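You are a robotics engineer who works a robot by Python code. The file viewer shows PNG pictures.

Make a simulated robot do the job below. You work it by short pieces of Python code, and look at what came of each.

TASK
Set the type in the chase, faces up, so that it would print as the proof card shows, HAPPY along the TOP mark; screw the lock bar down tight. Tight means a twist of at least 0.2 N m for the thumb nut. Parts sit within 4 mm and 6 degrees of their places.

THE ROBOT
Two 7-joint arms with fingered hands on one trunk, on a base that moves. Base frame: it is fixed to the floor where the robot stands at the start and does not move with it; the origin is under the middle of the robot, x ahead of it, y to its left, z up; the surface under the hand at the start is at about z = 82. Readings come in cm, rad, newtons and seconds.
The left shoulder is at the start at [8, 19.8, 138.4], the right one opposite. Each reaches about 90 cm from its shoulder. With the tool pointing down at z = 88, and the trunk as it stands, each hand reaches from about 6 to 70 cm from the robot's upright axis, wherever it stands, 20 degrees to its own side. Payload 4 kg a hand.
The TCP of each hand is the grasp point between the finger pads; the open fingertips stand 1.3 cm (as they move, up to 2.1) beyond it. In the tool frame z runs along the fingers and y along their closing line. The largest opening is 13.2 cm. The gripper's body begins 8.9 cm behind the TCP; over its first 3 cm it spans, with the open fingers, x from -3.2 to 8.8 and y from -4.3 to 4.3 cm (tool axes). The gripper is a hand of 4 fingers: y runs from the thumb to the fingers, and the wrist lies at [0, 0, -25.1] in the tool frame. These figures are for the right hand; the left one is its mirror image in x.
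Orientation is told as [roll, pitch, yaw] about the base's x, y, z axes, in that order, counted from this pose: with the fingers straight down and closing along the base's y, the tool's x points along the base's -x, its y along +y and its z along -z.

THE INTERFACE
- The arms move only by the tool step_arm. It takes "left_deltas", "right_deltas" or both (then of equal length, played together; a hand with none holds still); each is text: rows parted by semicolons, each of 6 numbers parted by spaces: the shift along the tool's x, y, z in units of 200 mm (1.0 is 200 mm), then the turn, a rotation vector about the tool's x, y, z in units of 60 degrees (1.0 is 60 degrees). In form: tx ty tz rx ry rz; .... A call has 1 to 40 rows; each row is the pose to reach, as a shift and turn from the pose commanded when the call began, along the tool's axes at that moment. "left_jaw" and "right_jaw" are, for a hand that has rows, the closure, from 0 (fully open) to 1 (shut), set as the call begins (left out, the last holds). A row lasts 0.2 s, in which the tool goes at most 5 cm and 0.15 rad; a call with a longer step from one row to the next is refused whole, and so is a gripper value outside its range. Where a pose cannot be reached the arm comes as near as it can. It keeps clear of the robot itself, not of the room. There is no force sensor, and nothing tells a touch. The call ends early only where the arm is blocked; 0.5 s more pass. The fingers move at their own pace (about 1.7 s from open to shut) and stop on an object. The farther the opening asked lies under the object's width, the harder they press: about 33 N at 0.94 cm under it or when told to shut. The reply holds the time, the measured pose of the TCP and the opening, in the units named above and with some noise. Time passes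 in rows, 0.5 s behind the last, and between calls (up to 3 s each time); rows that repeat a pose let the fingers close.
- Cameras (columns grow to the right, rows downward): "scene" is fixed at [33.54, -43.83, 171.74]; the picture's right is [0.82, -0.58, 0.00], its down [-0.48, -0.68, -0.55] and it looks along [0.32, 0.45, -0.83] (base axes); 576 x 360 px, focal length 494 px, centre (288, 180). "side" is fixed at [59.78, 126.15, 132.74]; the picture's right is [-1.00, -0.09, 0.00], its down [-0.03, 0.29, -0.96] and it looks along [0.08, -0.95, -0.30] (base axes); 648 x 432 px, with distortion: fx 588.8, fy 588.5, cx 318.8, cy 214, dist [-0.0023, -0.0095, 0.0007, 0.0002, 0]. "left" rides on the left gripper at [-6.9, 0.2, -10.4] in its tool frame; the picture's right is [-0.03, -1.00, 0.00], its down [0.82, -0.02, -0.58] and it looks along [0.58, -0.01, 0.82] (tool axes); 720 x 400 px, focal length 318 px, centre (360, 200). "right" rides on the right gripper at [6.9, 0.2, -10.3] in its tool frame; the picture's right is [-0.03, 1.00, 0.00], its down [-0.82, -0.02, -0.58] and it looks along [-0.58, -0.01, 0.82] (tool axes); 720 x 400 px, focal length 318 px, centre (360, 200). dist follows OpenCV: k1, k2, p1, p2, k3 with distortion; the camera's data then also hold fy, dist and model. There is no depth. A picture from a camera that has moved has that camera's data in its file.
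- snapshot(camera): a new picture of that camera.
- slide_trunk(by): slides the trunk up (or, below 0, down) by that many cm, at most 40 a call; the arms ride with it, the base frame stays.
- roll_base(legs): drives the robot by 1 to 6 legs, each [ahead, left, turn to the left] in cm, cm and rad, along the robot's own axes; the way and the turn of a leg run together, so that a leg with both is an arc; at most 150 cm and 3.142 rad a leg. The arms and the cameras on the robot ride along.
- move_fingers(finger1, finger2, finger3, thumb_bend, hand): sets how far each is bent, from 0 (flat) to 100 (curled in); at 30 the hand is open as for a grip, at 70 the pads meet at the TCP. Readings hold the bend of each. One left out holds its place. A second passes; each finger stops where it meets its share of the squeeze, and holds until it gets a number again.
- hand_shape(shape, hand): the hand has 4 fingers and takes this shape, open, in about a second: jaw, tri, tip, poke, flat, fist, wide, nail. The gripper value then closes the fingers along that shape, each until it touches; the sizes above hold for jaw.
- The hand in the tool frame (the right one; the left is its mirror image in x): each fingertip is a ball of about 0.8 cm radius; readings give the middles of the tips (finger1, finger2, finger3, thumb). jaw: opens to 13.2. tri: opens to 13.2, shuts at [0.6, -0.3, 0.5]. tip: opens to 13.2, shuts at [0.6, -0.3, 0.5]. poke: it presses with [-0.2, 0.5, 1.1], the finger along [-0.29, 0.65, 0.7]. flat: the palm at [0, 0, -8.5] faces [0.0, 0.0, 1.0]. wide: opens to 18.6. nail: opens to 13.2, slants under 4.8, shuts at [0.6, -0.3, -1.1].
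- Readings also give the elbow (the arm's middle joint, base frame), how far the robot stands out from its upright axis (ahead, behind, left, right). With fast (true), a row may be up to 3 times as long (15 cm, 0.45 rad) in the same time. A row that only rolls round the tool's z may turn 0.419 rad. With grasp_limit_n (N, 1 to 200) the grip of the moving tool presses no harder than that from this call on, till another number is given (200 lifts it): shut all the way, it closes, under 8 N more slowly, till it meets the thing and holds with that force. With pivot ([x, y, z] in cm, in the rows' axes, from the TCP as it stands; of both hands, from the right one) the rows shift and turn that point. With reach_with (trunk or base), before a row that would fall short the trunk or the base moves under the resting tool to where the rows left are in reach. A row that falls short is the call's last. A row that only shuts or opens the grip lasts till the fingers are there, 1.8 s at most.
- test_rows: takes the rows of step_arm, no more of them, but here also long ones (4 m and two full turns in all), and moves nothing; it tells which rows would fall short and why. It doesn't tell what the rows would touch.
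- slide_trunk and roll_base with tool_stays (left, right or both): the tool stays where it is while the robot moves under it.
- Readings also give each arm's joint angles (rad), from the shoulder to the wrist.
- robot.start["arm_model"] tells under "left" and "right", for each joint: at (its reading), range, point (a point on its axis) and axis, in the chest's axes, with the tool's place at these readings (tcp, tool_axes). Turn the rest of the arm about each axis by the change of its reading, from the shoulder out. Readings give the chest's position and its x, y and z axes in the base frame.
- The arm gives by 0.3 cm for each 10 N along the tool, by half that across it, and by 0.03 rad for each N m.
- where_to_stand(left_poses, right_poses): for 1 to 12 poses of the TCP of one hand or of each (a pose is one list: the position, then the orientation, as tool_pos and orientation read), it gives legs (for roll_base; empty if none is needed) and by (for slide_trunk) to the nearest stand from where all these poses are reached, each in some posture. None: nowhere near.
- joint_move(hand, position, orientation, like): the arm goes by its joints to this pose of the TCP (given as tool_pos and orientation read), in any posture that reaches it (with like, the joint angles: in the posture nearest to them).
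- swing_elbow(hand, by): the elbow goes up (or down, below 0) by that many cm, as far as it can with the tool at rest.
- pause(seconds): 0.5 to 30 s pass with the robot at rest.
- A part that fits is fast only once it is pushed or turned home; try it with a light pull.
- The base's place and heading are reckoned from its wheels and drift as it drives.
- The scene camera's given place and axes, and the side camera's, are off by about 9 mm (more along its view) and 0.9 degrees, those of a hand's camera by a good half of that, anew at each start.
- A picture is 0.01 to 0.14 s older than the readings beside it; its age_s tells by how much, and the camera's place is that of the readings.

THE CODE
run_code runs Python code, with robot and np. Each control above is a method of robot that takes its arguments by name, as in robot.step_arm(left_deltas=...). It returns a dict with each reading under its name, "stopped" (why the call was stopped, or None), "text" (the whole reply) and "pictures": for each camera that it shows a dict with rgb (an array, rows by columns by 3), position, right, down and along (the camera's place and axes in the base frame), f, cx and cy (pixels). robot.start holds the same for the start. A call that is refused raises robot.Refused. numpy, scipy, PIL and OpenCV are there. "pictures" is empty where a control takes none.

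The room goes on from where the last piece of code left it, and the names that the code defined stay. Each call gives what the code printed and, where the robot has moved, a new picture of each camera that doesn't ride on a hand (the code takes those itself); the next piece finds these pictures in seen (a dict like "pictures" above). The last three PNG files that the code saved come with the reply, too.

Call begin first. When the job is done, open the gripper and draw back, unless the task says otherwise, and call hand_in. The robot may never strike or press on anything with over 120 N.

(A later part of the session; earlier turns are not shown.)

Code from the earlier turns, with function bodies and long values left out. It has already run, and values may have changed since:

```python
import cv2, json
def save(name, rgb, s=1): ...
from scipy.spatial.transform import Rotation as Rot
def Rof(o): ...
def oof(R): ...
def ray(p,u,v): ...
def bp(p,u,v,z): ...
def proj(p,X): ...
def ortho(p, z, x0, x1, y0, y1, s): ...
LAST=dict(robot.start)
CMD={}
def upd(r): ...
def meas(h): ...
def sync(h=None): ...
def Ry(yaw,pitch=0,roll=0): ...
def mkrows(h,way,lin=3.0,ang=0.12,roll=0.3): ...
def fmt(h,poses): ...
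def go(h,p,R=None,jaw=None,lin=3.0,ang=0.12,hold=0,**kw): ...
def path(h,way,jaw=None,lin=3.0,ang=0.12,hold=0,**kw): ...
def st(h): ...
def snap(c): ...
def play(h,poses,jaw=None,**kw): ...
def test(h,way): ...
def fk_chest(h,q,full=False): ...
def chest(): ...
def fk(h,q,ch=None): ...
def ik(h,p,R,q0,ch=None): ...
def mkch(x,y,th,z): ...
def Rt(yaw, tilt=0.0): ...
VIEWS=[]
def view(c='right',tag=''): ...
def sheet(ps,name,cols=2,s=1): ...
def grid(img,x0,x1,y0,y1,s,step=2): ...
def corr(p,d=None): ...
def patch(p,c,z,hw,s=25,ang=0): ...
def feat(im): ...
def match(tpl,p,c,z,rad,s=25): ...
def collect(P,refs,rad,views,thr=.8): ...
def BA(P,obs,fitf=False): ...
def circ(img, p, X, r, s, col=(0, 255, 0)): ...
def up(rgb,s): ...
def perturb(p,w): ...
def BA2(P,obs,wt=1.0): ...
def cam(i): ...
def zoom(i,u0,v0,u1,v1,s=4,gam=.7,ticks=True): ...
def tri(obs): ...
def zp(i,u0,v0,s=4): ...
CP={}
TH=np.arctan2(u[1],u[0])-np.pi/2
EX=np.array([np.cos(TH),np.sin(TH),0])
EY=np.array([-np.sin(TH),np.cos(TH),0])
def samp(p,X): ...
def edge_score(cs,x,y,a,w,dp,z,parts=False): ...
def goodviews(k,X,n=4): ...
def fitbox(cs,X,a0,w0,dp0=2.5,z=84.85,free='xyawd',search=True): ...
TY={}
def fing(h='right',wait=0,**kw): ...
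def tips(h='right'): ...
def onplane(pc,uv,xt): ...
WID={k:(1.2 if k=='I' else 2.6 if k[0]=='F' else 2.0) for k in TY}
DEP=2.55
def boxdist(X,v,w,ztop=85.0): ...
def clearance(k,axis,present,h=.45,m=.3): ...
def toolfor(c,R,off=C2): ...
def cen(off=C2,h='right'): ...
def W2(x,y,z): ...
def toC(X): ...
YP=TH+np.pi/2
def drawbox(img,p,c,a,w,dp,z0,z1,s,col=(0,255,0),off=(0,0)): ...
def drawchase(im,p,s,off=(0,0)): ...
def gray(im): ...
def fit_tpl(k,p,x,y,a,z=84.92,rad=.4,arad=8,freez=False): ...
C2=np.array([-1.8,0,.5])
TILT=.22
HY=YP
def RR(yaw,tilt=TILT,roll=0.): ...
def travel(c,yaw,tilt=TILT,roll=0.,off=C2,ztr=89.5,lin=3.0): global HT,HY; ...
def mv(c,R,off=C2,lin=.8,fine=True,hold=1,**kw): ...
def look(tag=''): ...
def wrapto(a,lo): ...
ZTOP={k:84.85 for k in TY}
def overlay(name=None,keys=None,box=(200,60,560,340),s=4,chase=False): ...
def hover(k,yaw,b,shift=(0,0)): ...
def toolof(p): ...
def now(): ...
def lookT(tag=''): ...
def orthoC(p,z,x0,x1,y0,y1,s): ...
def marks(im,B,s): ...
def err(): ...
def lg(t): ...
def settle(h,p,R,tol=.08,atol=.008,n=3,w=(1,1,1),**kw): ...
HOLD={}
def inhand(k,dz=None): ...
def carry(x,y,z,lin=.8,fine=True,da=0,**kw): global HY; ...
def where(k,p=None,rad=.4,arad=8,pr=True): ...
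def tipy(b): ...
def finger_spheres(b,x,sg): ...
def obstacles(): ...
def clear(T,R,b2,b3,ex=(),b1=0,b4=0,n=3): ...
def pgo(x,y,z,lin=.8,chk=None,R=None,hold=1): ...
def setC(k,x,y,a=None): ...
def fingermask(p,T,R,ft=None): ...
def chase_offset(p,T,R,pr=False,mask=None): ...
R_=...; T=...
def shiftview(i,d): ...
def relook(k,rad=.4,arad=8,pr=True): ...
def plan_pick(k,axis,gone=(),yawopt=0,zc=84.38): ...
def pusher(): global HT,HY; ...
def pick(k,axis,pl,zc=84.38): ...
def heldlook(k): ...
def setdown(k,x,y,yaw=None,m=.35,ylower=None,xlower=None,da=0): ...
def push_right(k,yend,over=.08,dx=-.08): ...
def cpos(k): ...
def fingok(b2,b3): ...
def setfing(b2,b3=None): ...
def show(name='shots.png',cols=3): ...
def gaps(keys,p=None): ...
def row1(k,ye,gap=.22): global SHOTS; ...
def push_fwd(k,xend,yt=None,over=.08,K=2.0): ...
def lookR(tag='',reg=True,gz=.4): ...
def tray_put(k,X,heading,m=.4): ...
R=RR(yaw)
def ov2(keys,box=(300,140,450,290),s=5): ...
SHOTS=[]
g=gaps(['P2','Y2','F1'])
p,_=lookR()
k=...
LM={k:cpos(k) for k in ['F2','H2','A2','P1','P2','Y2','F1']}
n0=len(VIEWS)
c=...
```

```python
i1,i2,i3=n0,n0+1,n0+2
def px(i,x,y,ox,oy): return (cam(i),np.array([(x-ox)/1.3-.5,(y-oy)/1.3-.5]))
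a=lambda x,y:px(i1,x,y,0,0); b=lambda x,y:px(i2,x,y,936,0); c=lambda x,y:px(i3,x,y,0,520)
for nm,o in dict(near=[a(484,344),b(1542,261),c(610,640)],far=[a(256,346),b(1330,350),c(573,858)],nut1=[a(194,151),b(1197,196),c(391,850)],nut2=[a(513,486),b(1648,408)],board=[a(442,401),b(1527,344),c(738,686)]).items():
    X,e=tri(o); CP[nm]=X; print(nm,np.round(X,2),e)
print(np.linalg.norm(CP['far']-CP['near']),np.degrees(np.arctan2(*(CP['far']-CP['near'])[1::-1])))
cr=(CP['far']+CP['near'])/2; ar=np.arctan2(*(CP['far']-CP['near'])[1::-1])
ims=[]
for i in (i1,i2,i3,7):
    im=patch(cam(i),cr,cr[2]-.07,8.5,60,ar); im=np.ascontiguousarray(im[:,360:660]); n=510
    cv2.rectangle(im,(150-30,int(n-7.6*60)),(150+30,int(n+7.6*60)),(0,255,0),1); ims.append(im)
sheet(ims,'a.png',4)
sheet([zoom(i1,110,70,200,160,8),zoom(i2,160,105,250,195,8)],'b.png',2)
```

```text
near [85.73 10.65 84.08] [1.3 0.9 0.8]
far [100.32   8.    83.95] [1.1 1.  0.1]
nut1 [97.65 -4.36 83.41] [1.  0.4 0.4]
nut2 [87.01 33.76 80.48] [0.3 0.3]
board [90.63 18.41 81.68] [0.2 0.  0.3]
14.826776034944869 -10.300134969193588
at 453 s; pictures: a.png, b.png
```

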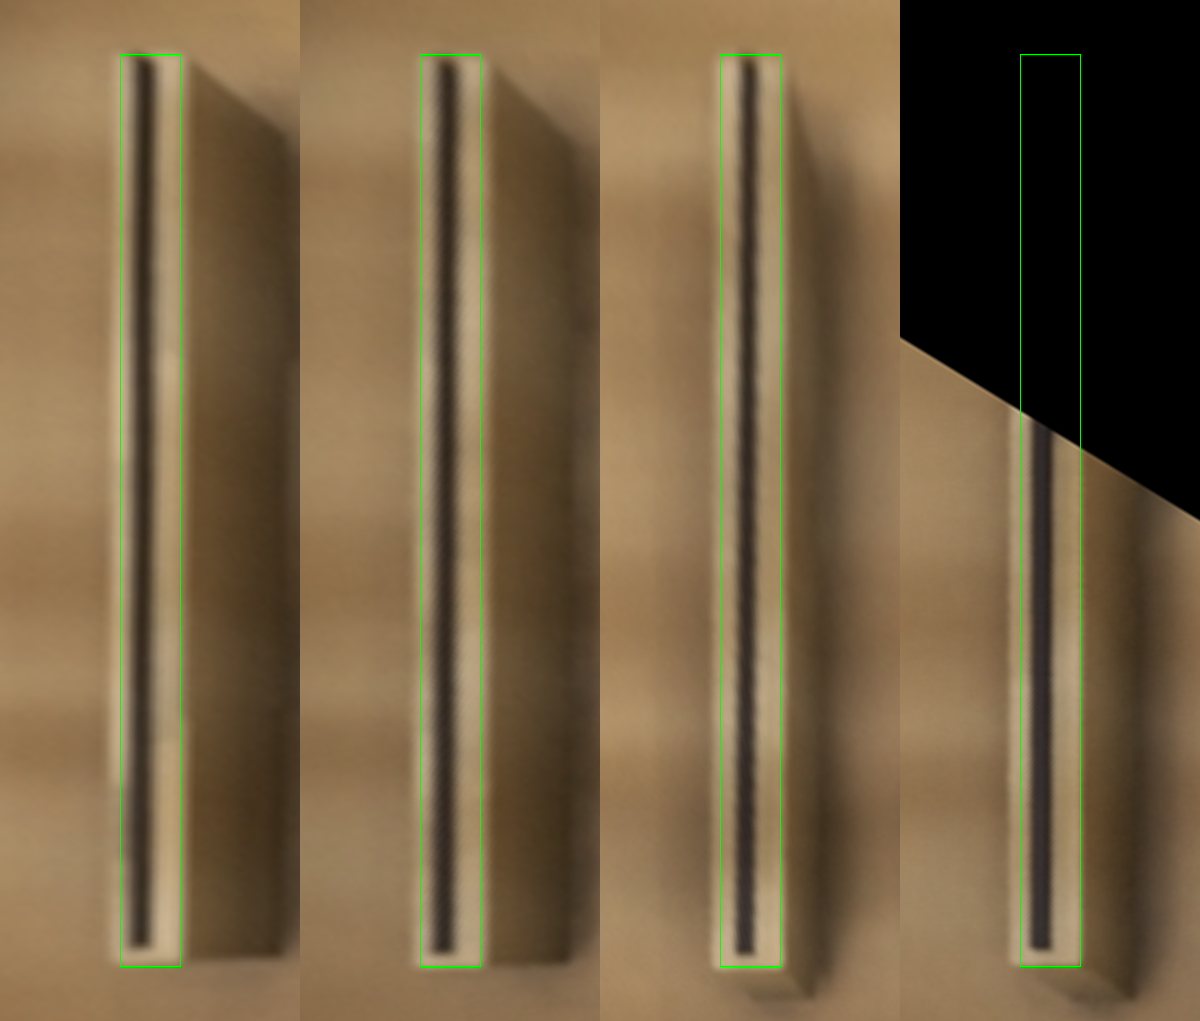

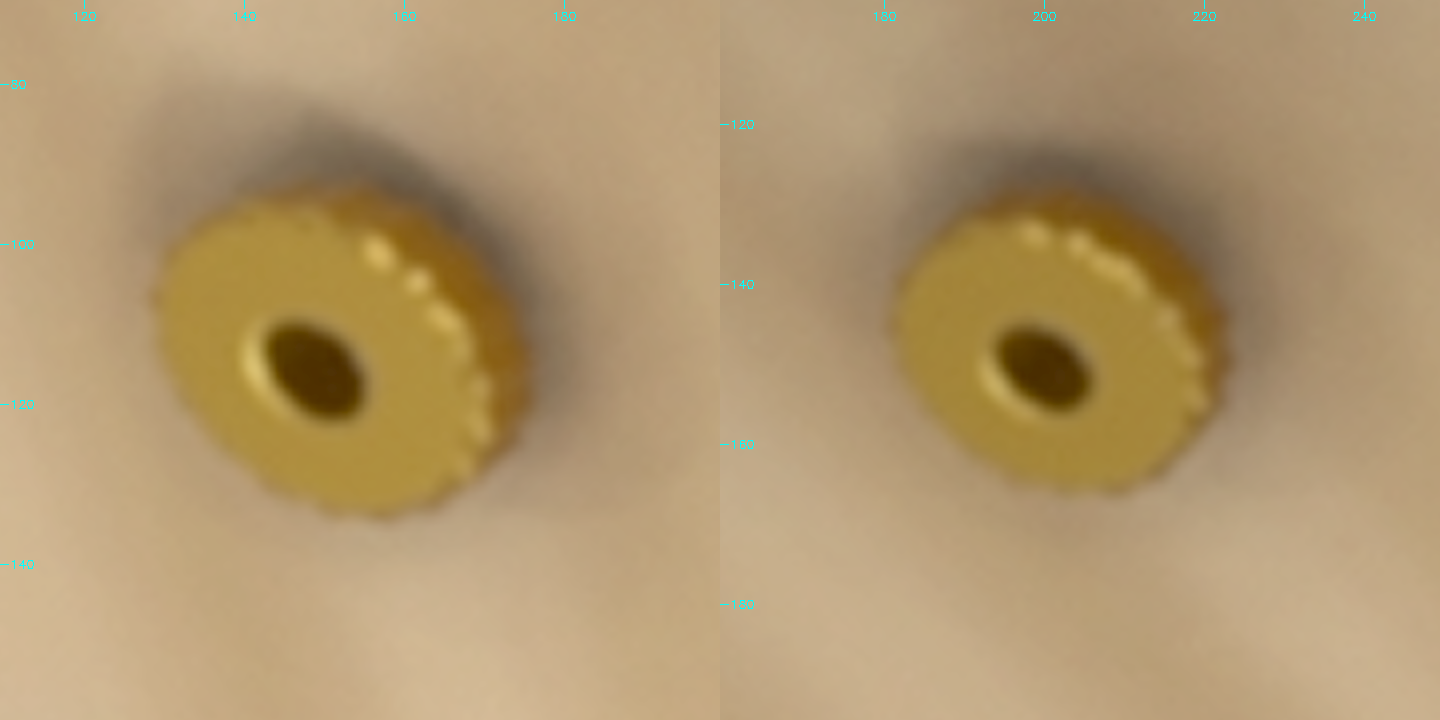

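```python
RULE=np.array([cr[0],cr[1],ar]); RZ=84.08
def fit_rule(p,T,R_,c,a,z,pr=True):
    m=fingermask(p,T,R_); e1=np.array([np.cos(a),np.sin(a),0]); e2=np.array([-e1[1],e1[0],0]); C=np.array([c[0],c[1],z])
    ts=np.arange(-7,7.01,.25); os_=np.arange(-.5,.501,.02); pts=[]
    for t in ts:
        X=C+t*e1+os_[:,None]*e2; uv=proj(p,X)
        if (uv<2).any() or (uv[:,0]>717).any() or (uv[:,1]>397).any() or m[int(uv[25,1]),int(uv[25,0])]: continue
        g=cv2.GaussianBlur(samp(p,X)[None],(0,0),3)[0]; j=g.argmin()
        if 8<j<42:
            base=min(g[:j].max(),g[j:].max()); w=np.clip((base+g[j])/2-g,0,None)*(abs(np.arange(51)-j)<14)
            if base-g[j]>20: pts.append((t,(os_*w).sum()/w.sum(),1/np.linalg.norm(X[25]-p['position'])))
    pts=np.array(pts); sl,ic=np.polyfit(pts[:,0],pts[:,1],1,w=pts[:,2]); res=pts[:,1]-sl*pts[:,0]-ic
    C=C+ic*e2; a=a+sl; e1=np.array([np.cos(a),np.sin(a),0]); ends=[]
    for sg in(1,-1):
        tt=np.arange(6.8,8.05,.01); X=C+sg*tt[:,None]*e1; uv=proj(p,X)
        if (uv<1).any() or (uv[:,0]>718).any() or (uv[:,1]>398).any() or m[int(uv[60,1]),int(uv[60,0])]: continue
        g=samp(p,X); d=g[6:]-g[:-6]; ends.append((sg*(tt[3:-3][d.argmax()]-7.42),np.linalg.norm(X[60]-p['position'])))
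    if ends: C=C+min(ends,key=lambda e:e[1])[0]*e1
    if pr: print('  rule',np.round(C,2),'chase',np.round(toC(C),2),'ang %.2f n %d rms %.3f'%(np.degrees(wrapto(a-TH,-np.pi)),len(pts),res.std()),'ends',np.round(ends,2).tolist())
    return np.array([C[0],C[1],a]),len(ends)
for i in(i1,i2,i3): fit_rule(cam(i),*VIEWS[i]['tool'],RULE,RULE[2],RZ)
travel([78,0,92],TH,tilt=0,ztr=92)
fing(finger1=42,thumb_bend=42,finger2=61,finger3=61,wait=3); print(tips())
yaw=RULE[2]+np.pi
travel([78,0,92],yaw,tilt=TILT,ztr=92)
R=RR(yaw); print(test('right',[(toolfor([*RULE[:2],88],R),R),(toolfor([*RULE[:2],83.4],R),R)]))
travel([*RULE[:2],87],yaw,ztr=90); p,(T,R_)=lookR('rule',reg=False); st('right'); fit_rule(p,T,R_,RULE,RULE[2],RZ); save('a.png',VIEWS[-1]['rgb'],2)
```

```text
rule [93.14  9.31 84.08] chase [32.43 17.38 84.08] ang -0.36 n 48 rms 0.009 ends [[0.11, 27.1]]
  rule [93.05  9.29 84.08] chase [32.35 17.35 84.08] ang -0.29 n 57 rms 0.005 ends [[-0.04, 28.75], [0.03, 24.72]]
  rule [93.03  9.34 84.08] chase [32.32 17.39 84.08] ang -0.28 n 57 rms 0.003 ends [[-0.03, 29.79], [0.0, 22.12]]
[[ 1.84  5.63  0.55]
 [-1.93  2.35  0.62]
 [-1.83 -2.31  0.46]
 [ 1.77 -5.52  0.63]]
Traceback (most recent call last):
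  File "code49", line 26, in <module>
    travel([78,0,92],yaw,tilt=TILT,ztr=92)
    ~~~~~~^^^^^^^^^^^^^^^^^^^^^^^^^^^^^^^^
  File "code26", line 13, in travel
    if not t.startswith('every'): raise RuntimeError(t)
                                  ^^^^^^^^^^^^^^^^^^^^^
RuntimeError: right hand would fall short: row 8 (row 8: joint 7 at its end (1 is at the shoulder); short by 0.2 cm and 1.187 rad; another posture of the arm reaches the last pose; with reach_with the robot looks for a place from which the rows are in reach)
right fingertips at the last pose, as now bent (base frame): [[80.3, -6.0, 92.8], [77.5, -2.2, 91.9], [78.3, 2.4, 92.0], [82.3, 4.9, 92.6]]
at 459 s; pictures: scene, side
```

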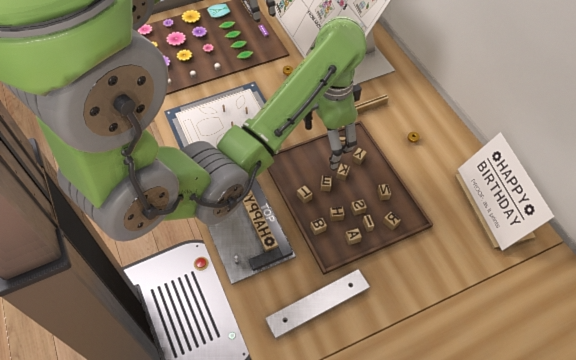

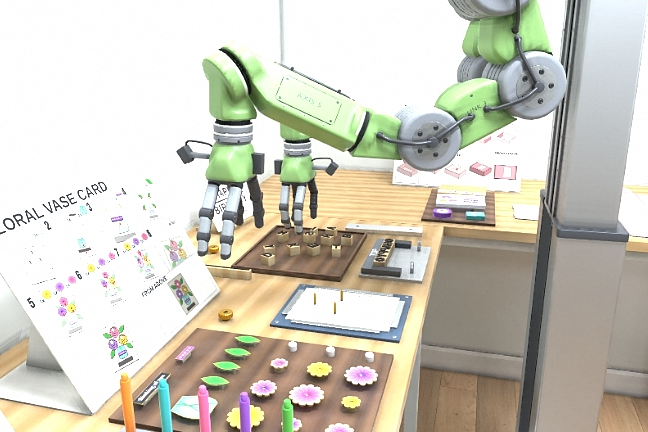

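```python
_travel=travel
def travel(c,yaw,tilt=TILT,roll=0.,off=C2,ztr=89.5,lin=3.0):
    if abs(yaw-HY)>2.5:
        T,R=CMD['right']; c0=T+R@off; mid=(c0+np.array(c))/2; mid[2]=max(ztr,c[2],c0[2])
        _travel(mid,(yaw+HY)/2,tilt,0,off,ztr,lin)
    return _travel(c,yaw,tilt,roll,off,ztr,lin)
RULE=np.array([93.05,9.32,TH-np.radians(.3)]); yaw=RULE[2]+np.pi
travel([78,0,92],yaw,tilt=TILT,ztr=92)
R=RR(yaw); print(test('right',[(toolfor([*RULE[:2],88],R),R),(toolfor([*RULE[:2],83.4],R),R)]))
travel([*RULE[:2],87],yaw,ztr=90); p,(T,R_)=lookR('rule',reg=False); st('right'); fit_rule(p,T,R_,RULE,RULE[2],RZ); save('a.png',VIEWS[-1]['rgb'],2)
```

```text
every row is in reach
right fingertips at the last pose, as now bent (base frame): [[95.4, 3.5, 84.2], [92.5, 7.2, 83.4], [93.3, 11.7, 83.4], [97.4, 14.3, 84.1]]
right pos [94.55, 9.28, 87.83] ori [0.001, 0.218, 2.958] w 9.36 cmd [94.71  9.13 87.87] [0.001 0.219 2.957] q [-0.49, 0.576, 0.384, 0.497, 2.588, 1.506, -1.464] elbow [60.71, 0.4, 119.53] t 466.5
  rule [93.03  9.29 84.08] chase [32.34 17.34 84.08] ang -0.23 n 57 rms 0.003 ends [[-0.01, 15.02], [-0.11, 20.1]]
at 466 s; pictures: scene, side, a.png
```

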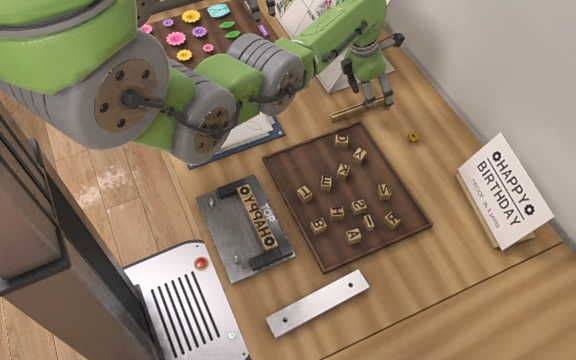

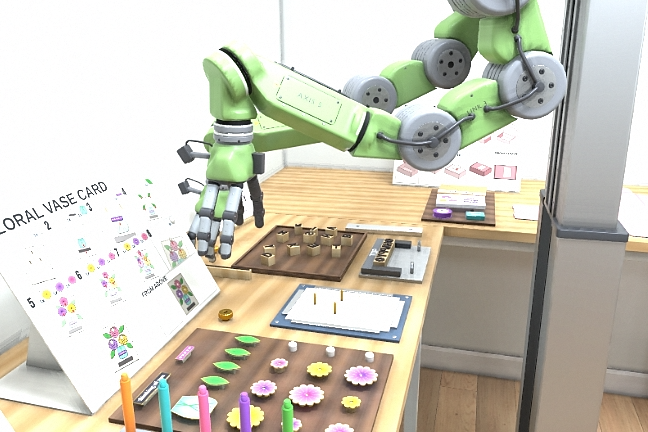

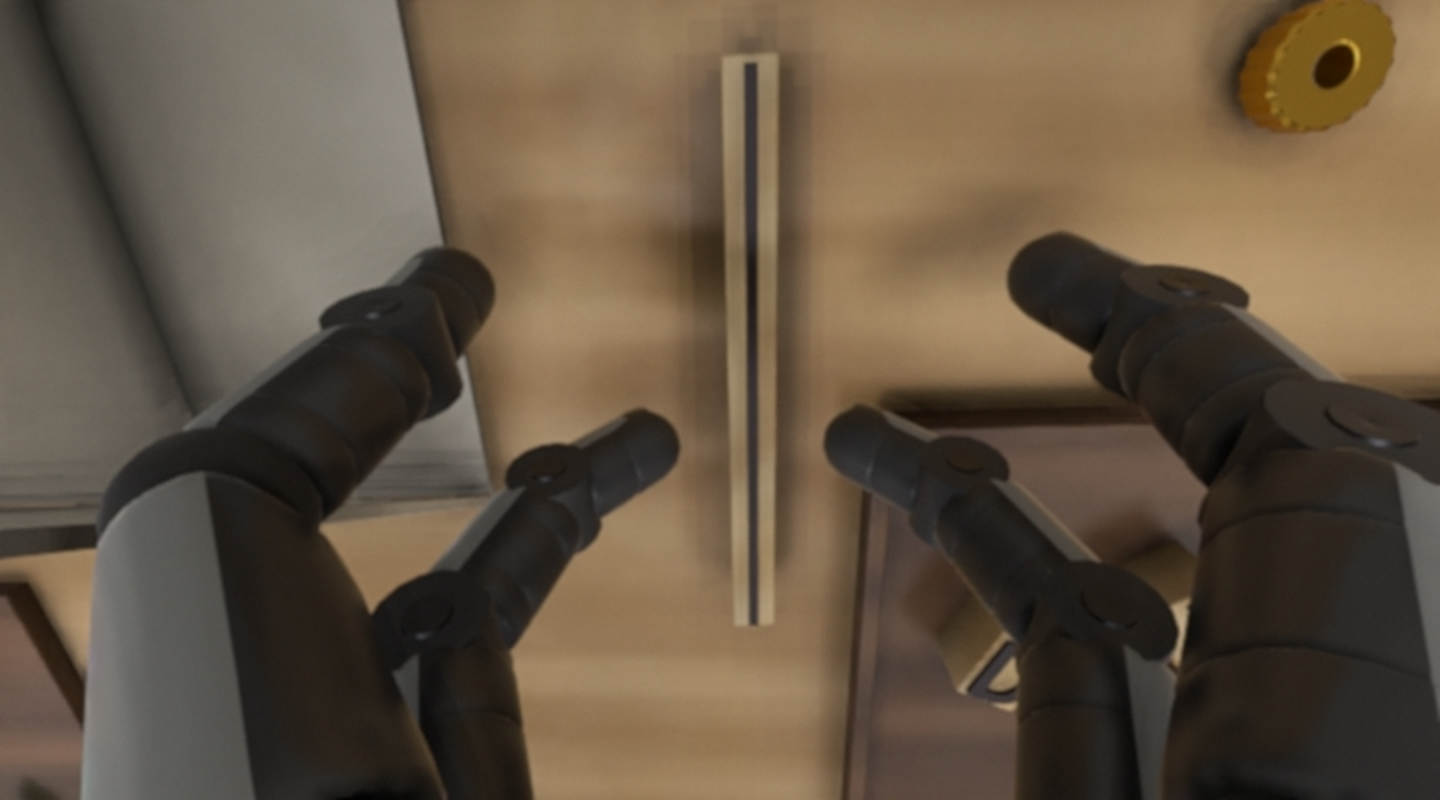

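```python
RULE,_=fit_rule(p,T,R_,RULE,RULE[2],RZ,False); R=RR(RULE[2]+np.pi)
fing(finger2=63,finger3=63)
go('right',toolfor([*RULE[:2],83.48],R),R,lin=.6,hold=2); p,(T,R_)=lookR('rule',reg=False); RULE,_=fit_rule(p,T,R_,RULE,RULE[2],RZ); print(T+R_@C2)
dzr=RZ-(T+R_@C2)[2]
fing(finger2=68.8,finger3=68.8,wait=.7); print(tips()); p,(T,R_)=lookR('rule',reg=False); RULE,_=fit_rule(p,T,R_,RULE,RULE[2],RZ); im1=VIEWS[-1]['rgb']
HOLD['Q']=R_.T@(np.array([*RULE[:2],RZ])-T); HOLD['da']=RULE[2]-oof(R_)[2]; HOLD['half']=.6
go('right',CMD['right'][0]+[0,0,4],R,lin=.6,hold=2)
def rulelook(reg=True):
    global RULE
    p,(T,R_)=lookR('held rule',reg=reg); X=T+R_@HOLD['Q']; yw=oof(R_)[2]
    RULE,n=fit_rule(p,T,R_,X,yw+HOLD['da'],X[2]); HOLD['Q']=R_.T@(np.array([*RULE[:2],X[2]])-T); HOLD['da']=RULE[2]-yw; print('   Q',np.round(HOLD['Q'],2),LAST['err'])
rulelook(False); sheet([im1,VIEWS[-1]['rgb']],'a.png',2)
```

```text
rule [92.85  9.3  84.08] chase [32.16 17.31 84.08] ang -0.30 n 57 rms 0.004 ends [[-0.18, 17.6]]
[92.96880261  9.20865847 83.50087875]
[[ 1.77  5.45  0.52]
 [-1.76  1.26  0.59]
 [-1.75 -1.2   0.41]
 [ 1.77 -5.52  0.63]]
  rule [92.74  9.16 84.08] chase [32.07 17.16 84.08] ang 0.20 n 57 rms 0.003 ends [[-0.09, 17.74]]
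  rule [93.08  9.24 88.11] chase [32.39 17.3  88.11] ang 0.28 n 57 rms 0.003 ends [[0.27, 11.51], [0.01, 17.8]]
   Q [-1.64  0.09 -0.08] [0.06 0.14 0.08]
at 474 s; pictures: scene, side, a.png
```

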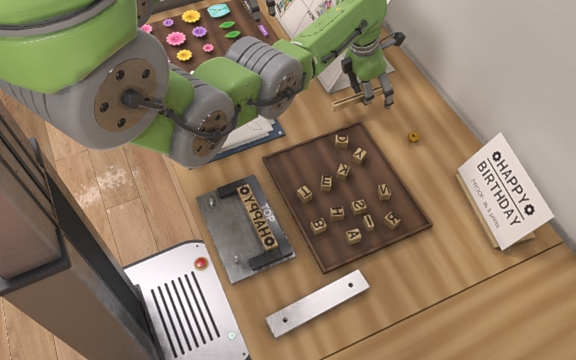

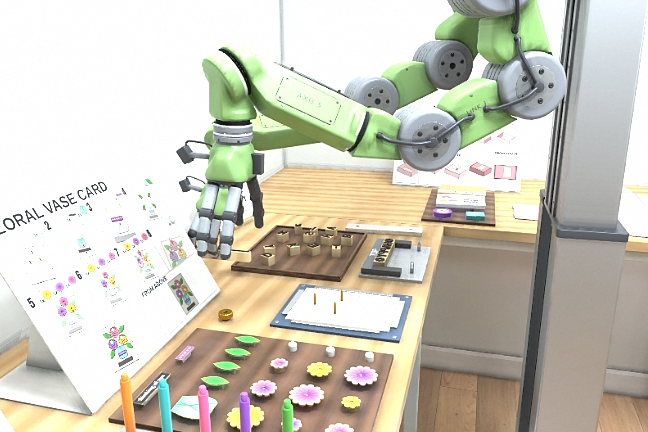

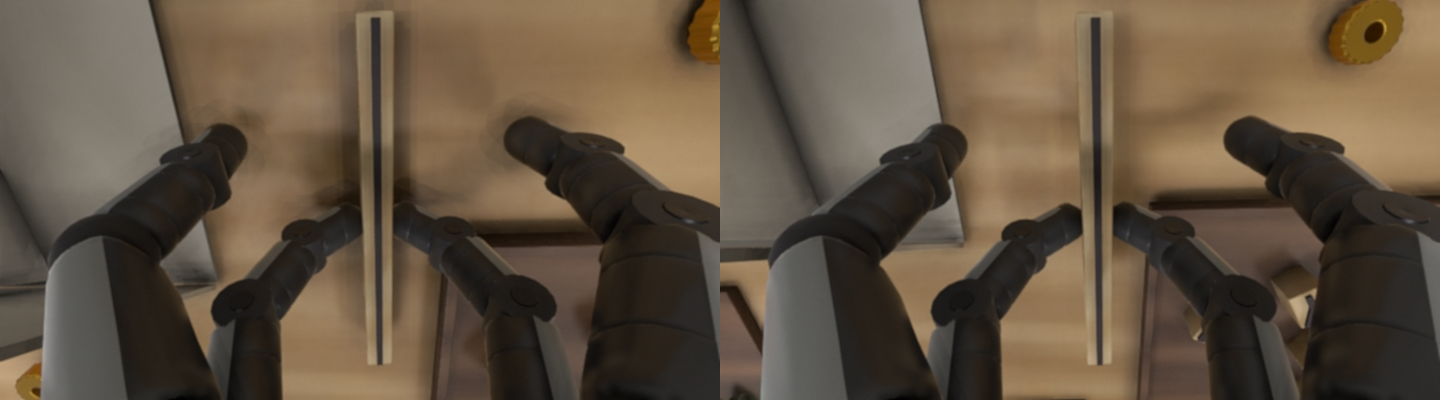

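```python
HOLD['Q']=HOLD['Q']+RR(HY).T@np.array([0,0,.15])
travel([80,2,90.5],HY,off=HOLD['Q'],ztr=90.5,lin=2)
fing(finger1=0,thumb_bend=0,wait=2.5); print(tips()); rulelook(False)
yaw=wrapto(TH+np.pi/2-HOLD['da'],0); print(yaw,YP)
if abs(yaw-YP)>1: HOLD['da']+=np.pi; yaw=wrapto(TH+np.pi/2-HOLD['da'],0); print(yaw)
travel(W2(-7.15,0,88.5),yaw,off=HOLD['Q'],ztr=90.5,lin=2); rulelook()
def rcarry(x,y,z,lin=.5):
    yw=wrapto(TH+np.pi/2-HOLD['da'],0); R=RR(yw); go('right',toolfor(W2(x,y,z),R,HOLD['Q']),R,lin=lin,hold=2)
rcarry(-7.15,0,87.9); rulelook()
def ovrule(z,box=(200,0,560,400),s=3):
    i=len(VIEWS)-1; im=zoom(i,*box,s,.8); drawbox(im,cam(i),RULE,RULE[2],1.2,15.2,z-2.27,z-.07,s,off=np.array(box[:2])); drawchase(im,cam(i),s,box[:2]); return im
save('a.png',ovrule(87.9))
```

```text
[[ 1.82  8.35 -0.24]
 [-1.77  1.29  0.78]
 [-1.8  -1.13  0.47]
 [ 1.84 -8.59 -0.23]]
  rule [79.76  1.71 90.47] chase [20.63  7.51 90.47] ang 1.81 n 57 rms 0.003 ends [[-0.03, 17.51]]
   Q [-1.63  0.23 -0.23] [-0.16 -0.18 -0.07]
4.498125707716708 1.3908375313076018
1.3565330541269147
  rule [51.31 -0.7  88.43] chase [-6.92  0.05 88.43] ang 90.12 n 53 rms 0.002 ends [[0.04, 17.56]]
   Q [-1.67  0.24 -0.24] [ 0.24  0.01 -0.18]
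  rule [51.05 -0.64 87.84] chase [-7.19  0.05 87.84] ang 90.17 n 53 rms 0.002 ends [[-0.0, 17.59]]
   Q [-1.67  0.24 -0.24] [-0.03  0.05 -0.16]
at 485 s; pictures: scene, side, a.png
```

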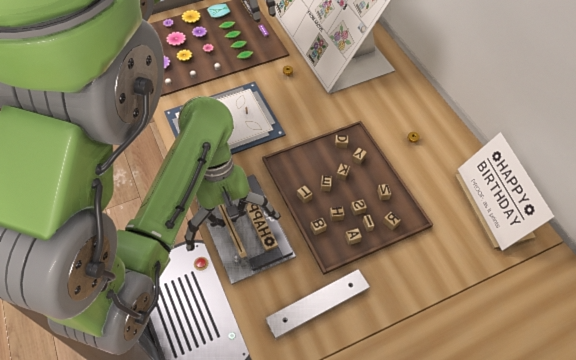

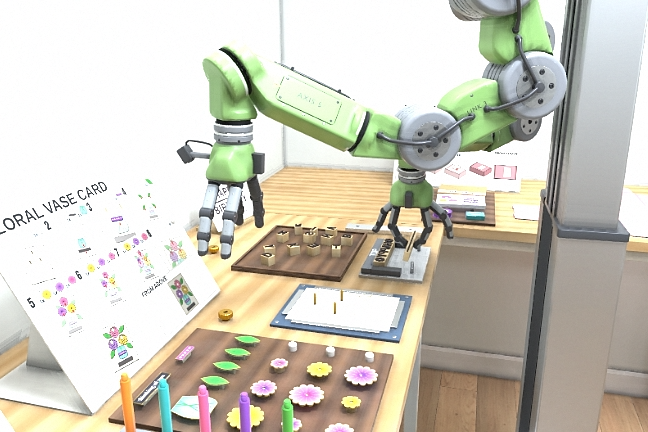

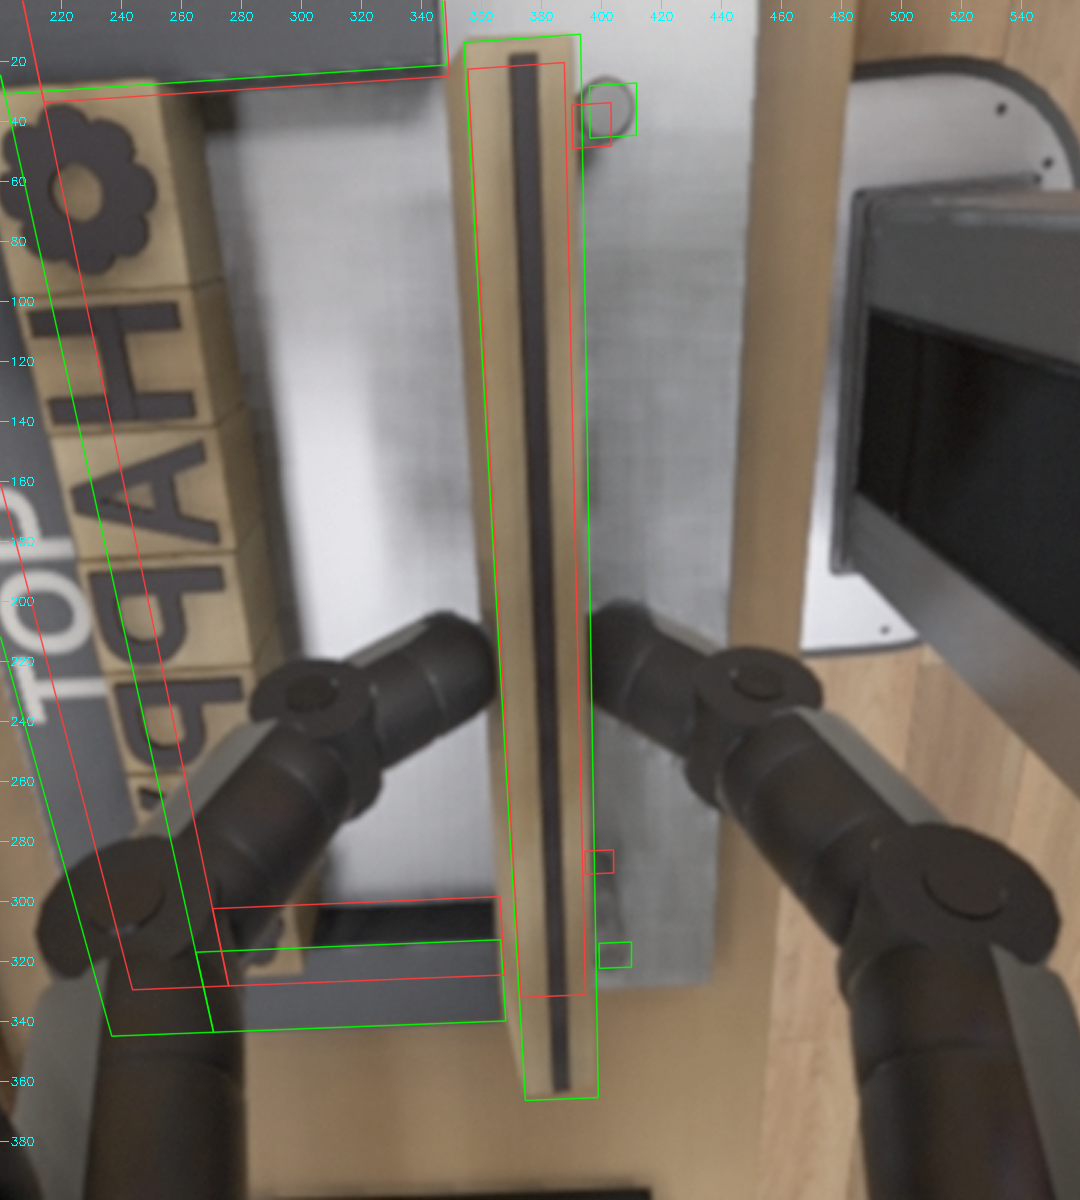

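```python
upd(robot.pause(seconds=1)); print(tips(),LAST['right_bend']); rulelook()
i=len(VIEWS)-1; p=cam(i); T,R_=VIEWS[i]['tool']; X=T+R_@HOLD['Q']
im=zoom(i,330,0,430,120,8,.8); im2=zoom(i,340,280,440,400,8,.8)
e1=np.array([np.cos(RULE[2]),np.sin(RULE[2]),0])
for rho,col in((0,(255,0,0)),(.1,(0,255,0)),(.2,(0,200,255))):
    Rr=Rot.from_rotvec(-rho*EY).as_matrix()
    L=np.array([X+s*7.6*e1+Rr@(0.6*EX+[0,0,-2.27]) for s in(-1,1)])
    for I,off in((im,(330,0)),(im2,(340,280))):
        uv=((proj(p,L)+.5-off)*8).astype(int); cv2.line(I,tuple(uv[0]),tuple(uv[1]),col,1)
sheet([im,im2],'a.png',2)
```

```text
[[ 1.82  8.35 -0.24]
 [-1.77  1.29  0.78]
 [-1.8  -1.13  0.47]
 [ 1.84 -8.59 -0.23]] [21.0, 66.0, 68.0, 34.0]
  rule [50.96 -0.62 87.81] chase [-7.28  0.06 87.81] ang 90.16 n 53 rms 0.002 ends [[-0.0, 17.59]]
   Q [-1.67  0.24 -0.24] [-0.09  0.01 -0.09]
at 486 s; pictures: scene, side, a.png
```

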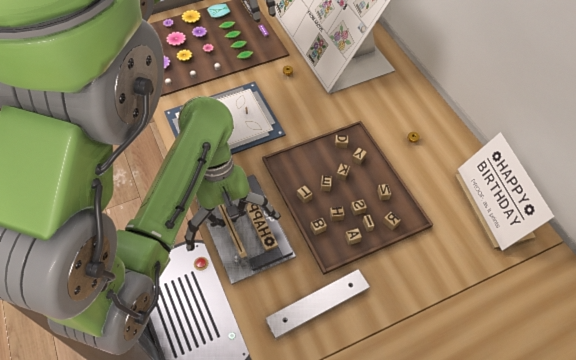

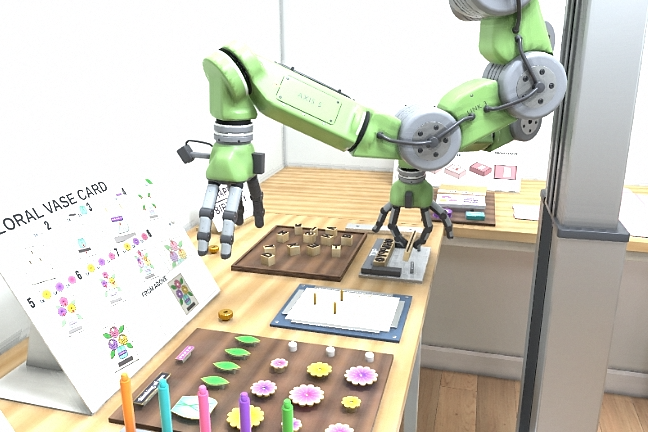

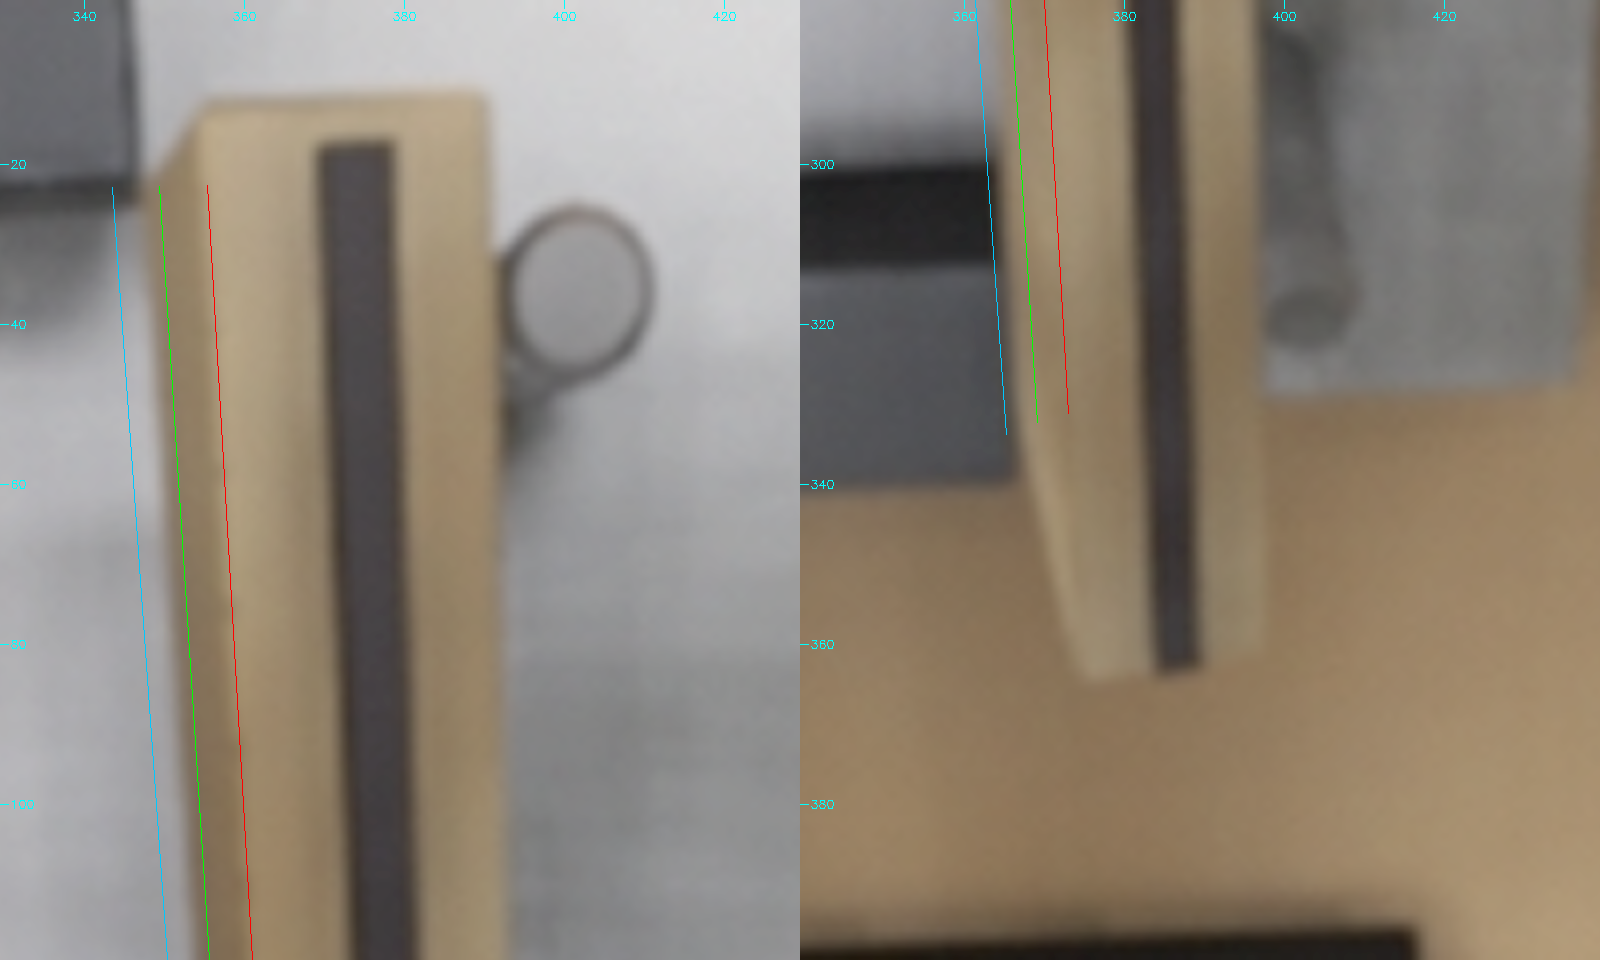

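```python
def rcarry(x,y,z,lin=.5,rho=.08):
    yw=wrapto(TH+np.pi/2-HOLD['da'],0); R=Rot.from_rotvec(rho*EY).as_matrix()@RR(yw); go('right',toolfor(W2(x,y,z),R,HOLD['Q']),R,lin=lin,hold=2)
def rulelook(reg=True):
    global RULE
    p,(T,R_)=lookR('held rule',reg=reg); X=T+R_@HOLD['Q']; yw=np.arctan2(-R_[0,1],R_[1,1])
    RULE,n=fit_rule(p,T,R_,X,yw+HOLD['da'],X[2]); HOLD['Q']=R_.T@(np.array([*RULE[:2],X[2]])-T); HOLD['da']=RULE[2]-yw; print('   Q',np.round(HOLD['Q'],2),LAST['err']); return X[2]
rcarry(-7.1,0.02,87.9); rulelook(); rcarry(-7.1,0.02,87.7); rulelook()
rcarry(-7.1,0.02,86.4); rulelook(); rcarry(-7.1,0.02,85.3,lin=.4); z=rulelook(); print(tips())
save('a.png',ovrule(z)); save('b.png',zoom(len(VIEWS)-1,280,0,440,90,8,.8))
```

```text
rule [51.23 -0.73 87.94] chase [-7.    0.   87.94] ang 89.82 n 53 rms 0.002 ends [[-0.04, 17.57]]
   Q [-1.63  0.24 -0.23] [0.1  0.02 0.1 ]
  rule [51.09 -0.74 87.71] chase [-7.14 -0.04 87.71] ang 89.83 n 53 rms 0.002 ends [[-0.0, 17.54]]
   Q [-1.63  0.24 -0.23] [-0.04 -0.06  0.01]
  rule [51.05 -0.71 86.42] chase [-7.18 -0.01 86.42] ang 89.83 n 53 rms 0.002 ends [[-0.0, 17.54]]
   Q [-1.63  0.24 -0.23] [-0.08 -0.03  0.04]
  rule [51.17 -0.65 85.31] chase [-7.07  0.07 85.31] ang 90.29 n 53 rms 0.002 ends [[-0.02, 17.52]]
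   Q [-1.61  0.24 -0.23] [0.04 0.07 0.02]
[[ 1.82  8.35 -0.24]
 [-1.77  1.29  0.78]
 [-1.8  -1.13  0.47]
 [ 1.84 -8.59 -0.23]]
at 490 s; pictures: scene, side, a.png, b.png
```

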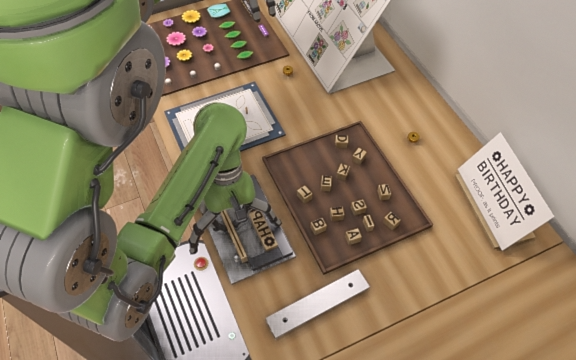

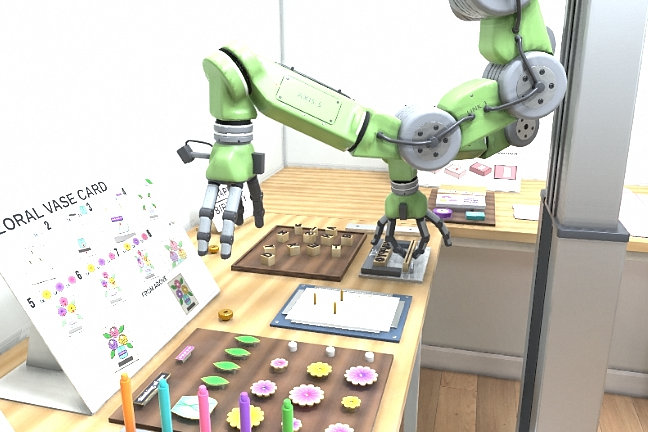

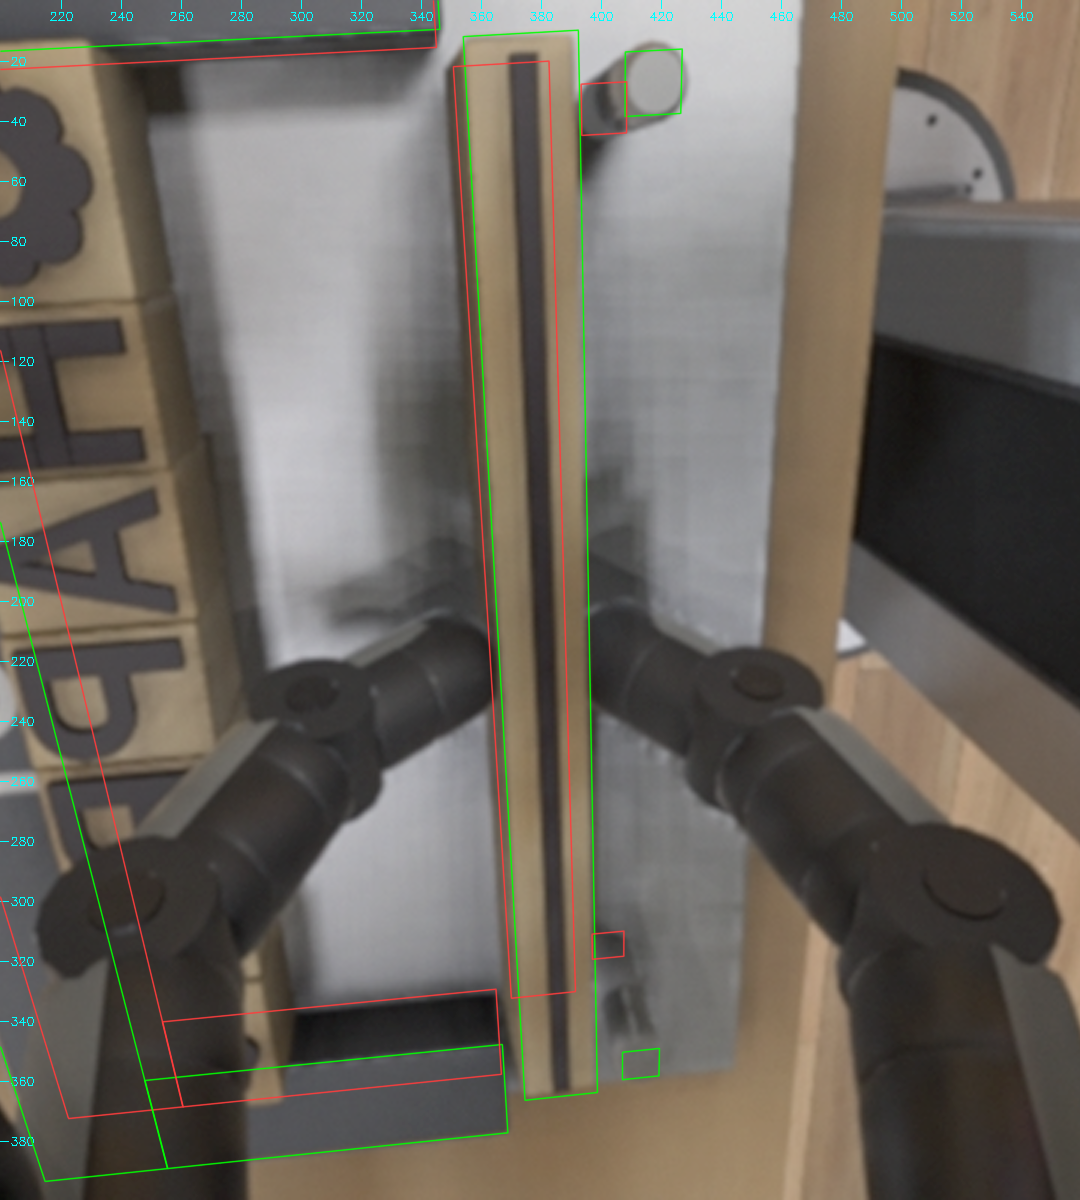

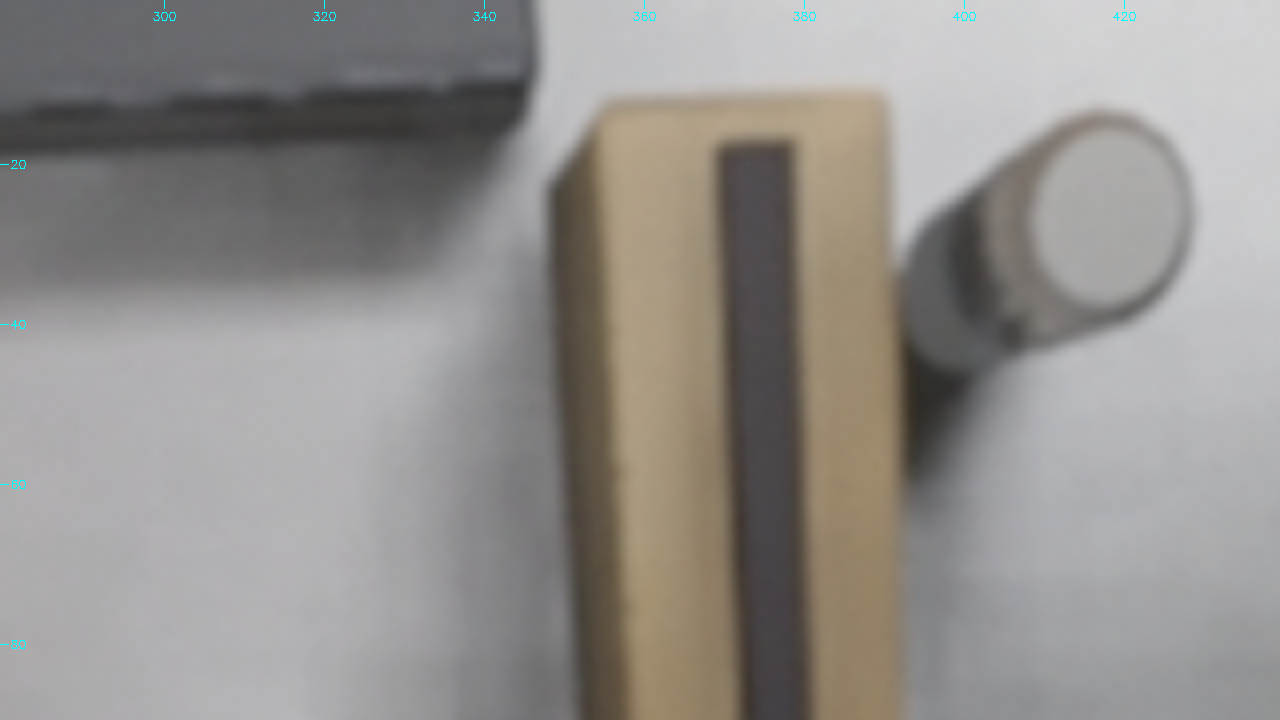

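```python
rcarry(-7.05,-0.02,85.2,lin=.3); z=rulelook()
rcarry(-6.75,-0.01,85.2,lin=.2); z=rulelook(); im1=zoom(len(VIEWS)-1,290,0,430,90,5,.8)
rcarry(-6.35,-0.01,85.2,lin=.2); z=rulelook(); im2=zoom(len(VIEWS)-1,290,0,430,90,5,.8); print(tips())
save('a.png',ovrule(z)); sheet([im1,im2],'b.png')
```

```text
rule [51.18 -0.78 85.17] chase [-7.04 -0.06 85.17] ang 90.36 n 53 rms 0.002 ends [[0.01, 17.51]]
   Q [-1.62  0.24 -0.23] [ 0.02 -0.05 -0.06]
  rule [51.45 -0.8  85.18] chase [-6.77 -0.03 85.18] ang 89.69 n 53 rms 0.002 ends [[-0.02, 17.51]]
   Q [-1.6   0.24 -0.23] [-0.03 -0.   -0.04]
  rule [51.87 -0.82 85.18] chase [-6.35  0.03 85.18] ang 89.74 n 53 rms 0.002 ends [[0.01, 17.5]]
   Q [-1.61  0.24 -0.23] [-0.01  0.03 -0.04]
[[ 1.82  8.35 -0.24]
 [-1.77  1.29  0.78]
 [-1.8  -1.13  0.47]
 [ 1.84 -8.59 -0.23]]
at 493 s; pictures: scene, side, a.png, b.png
```

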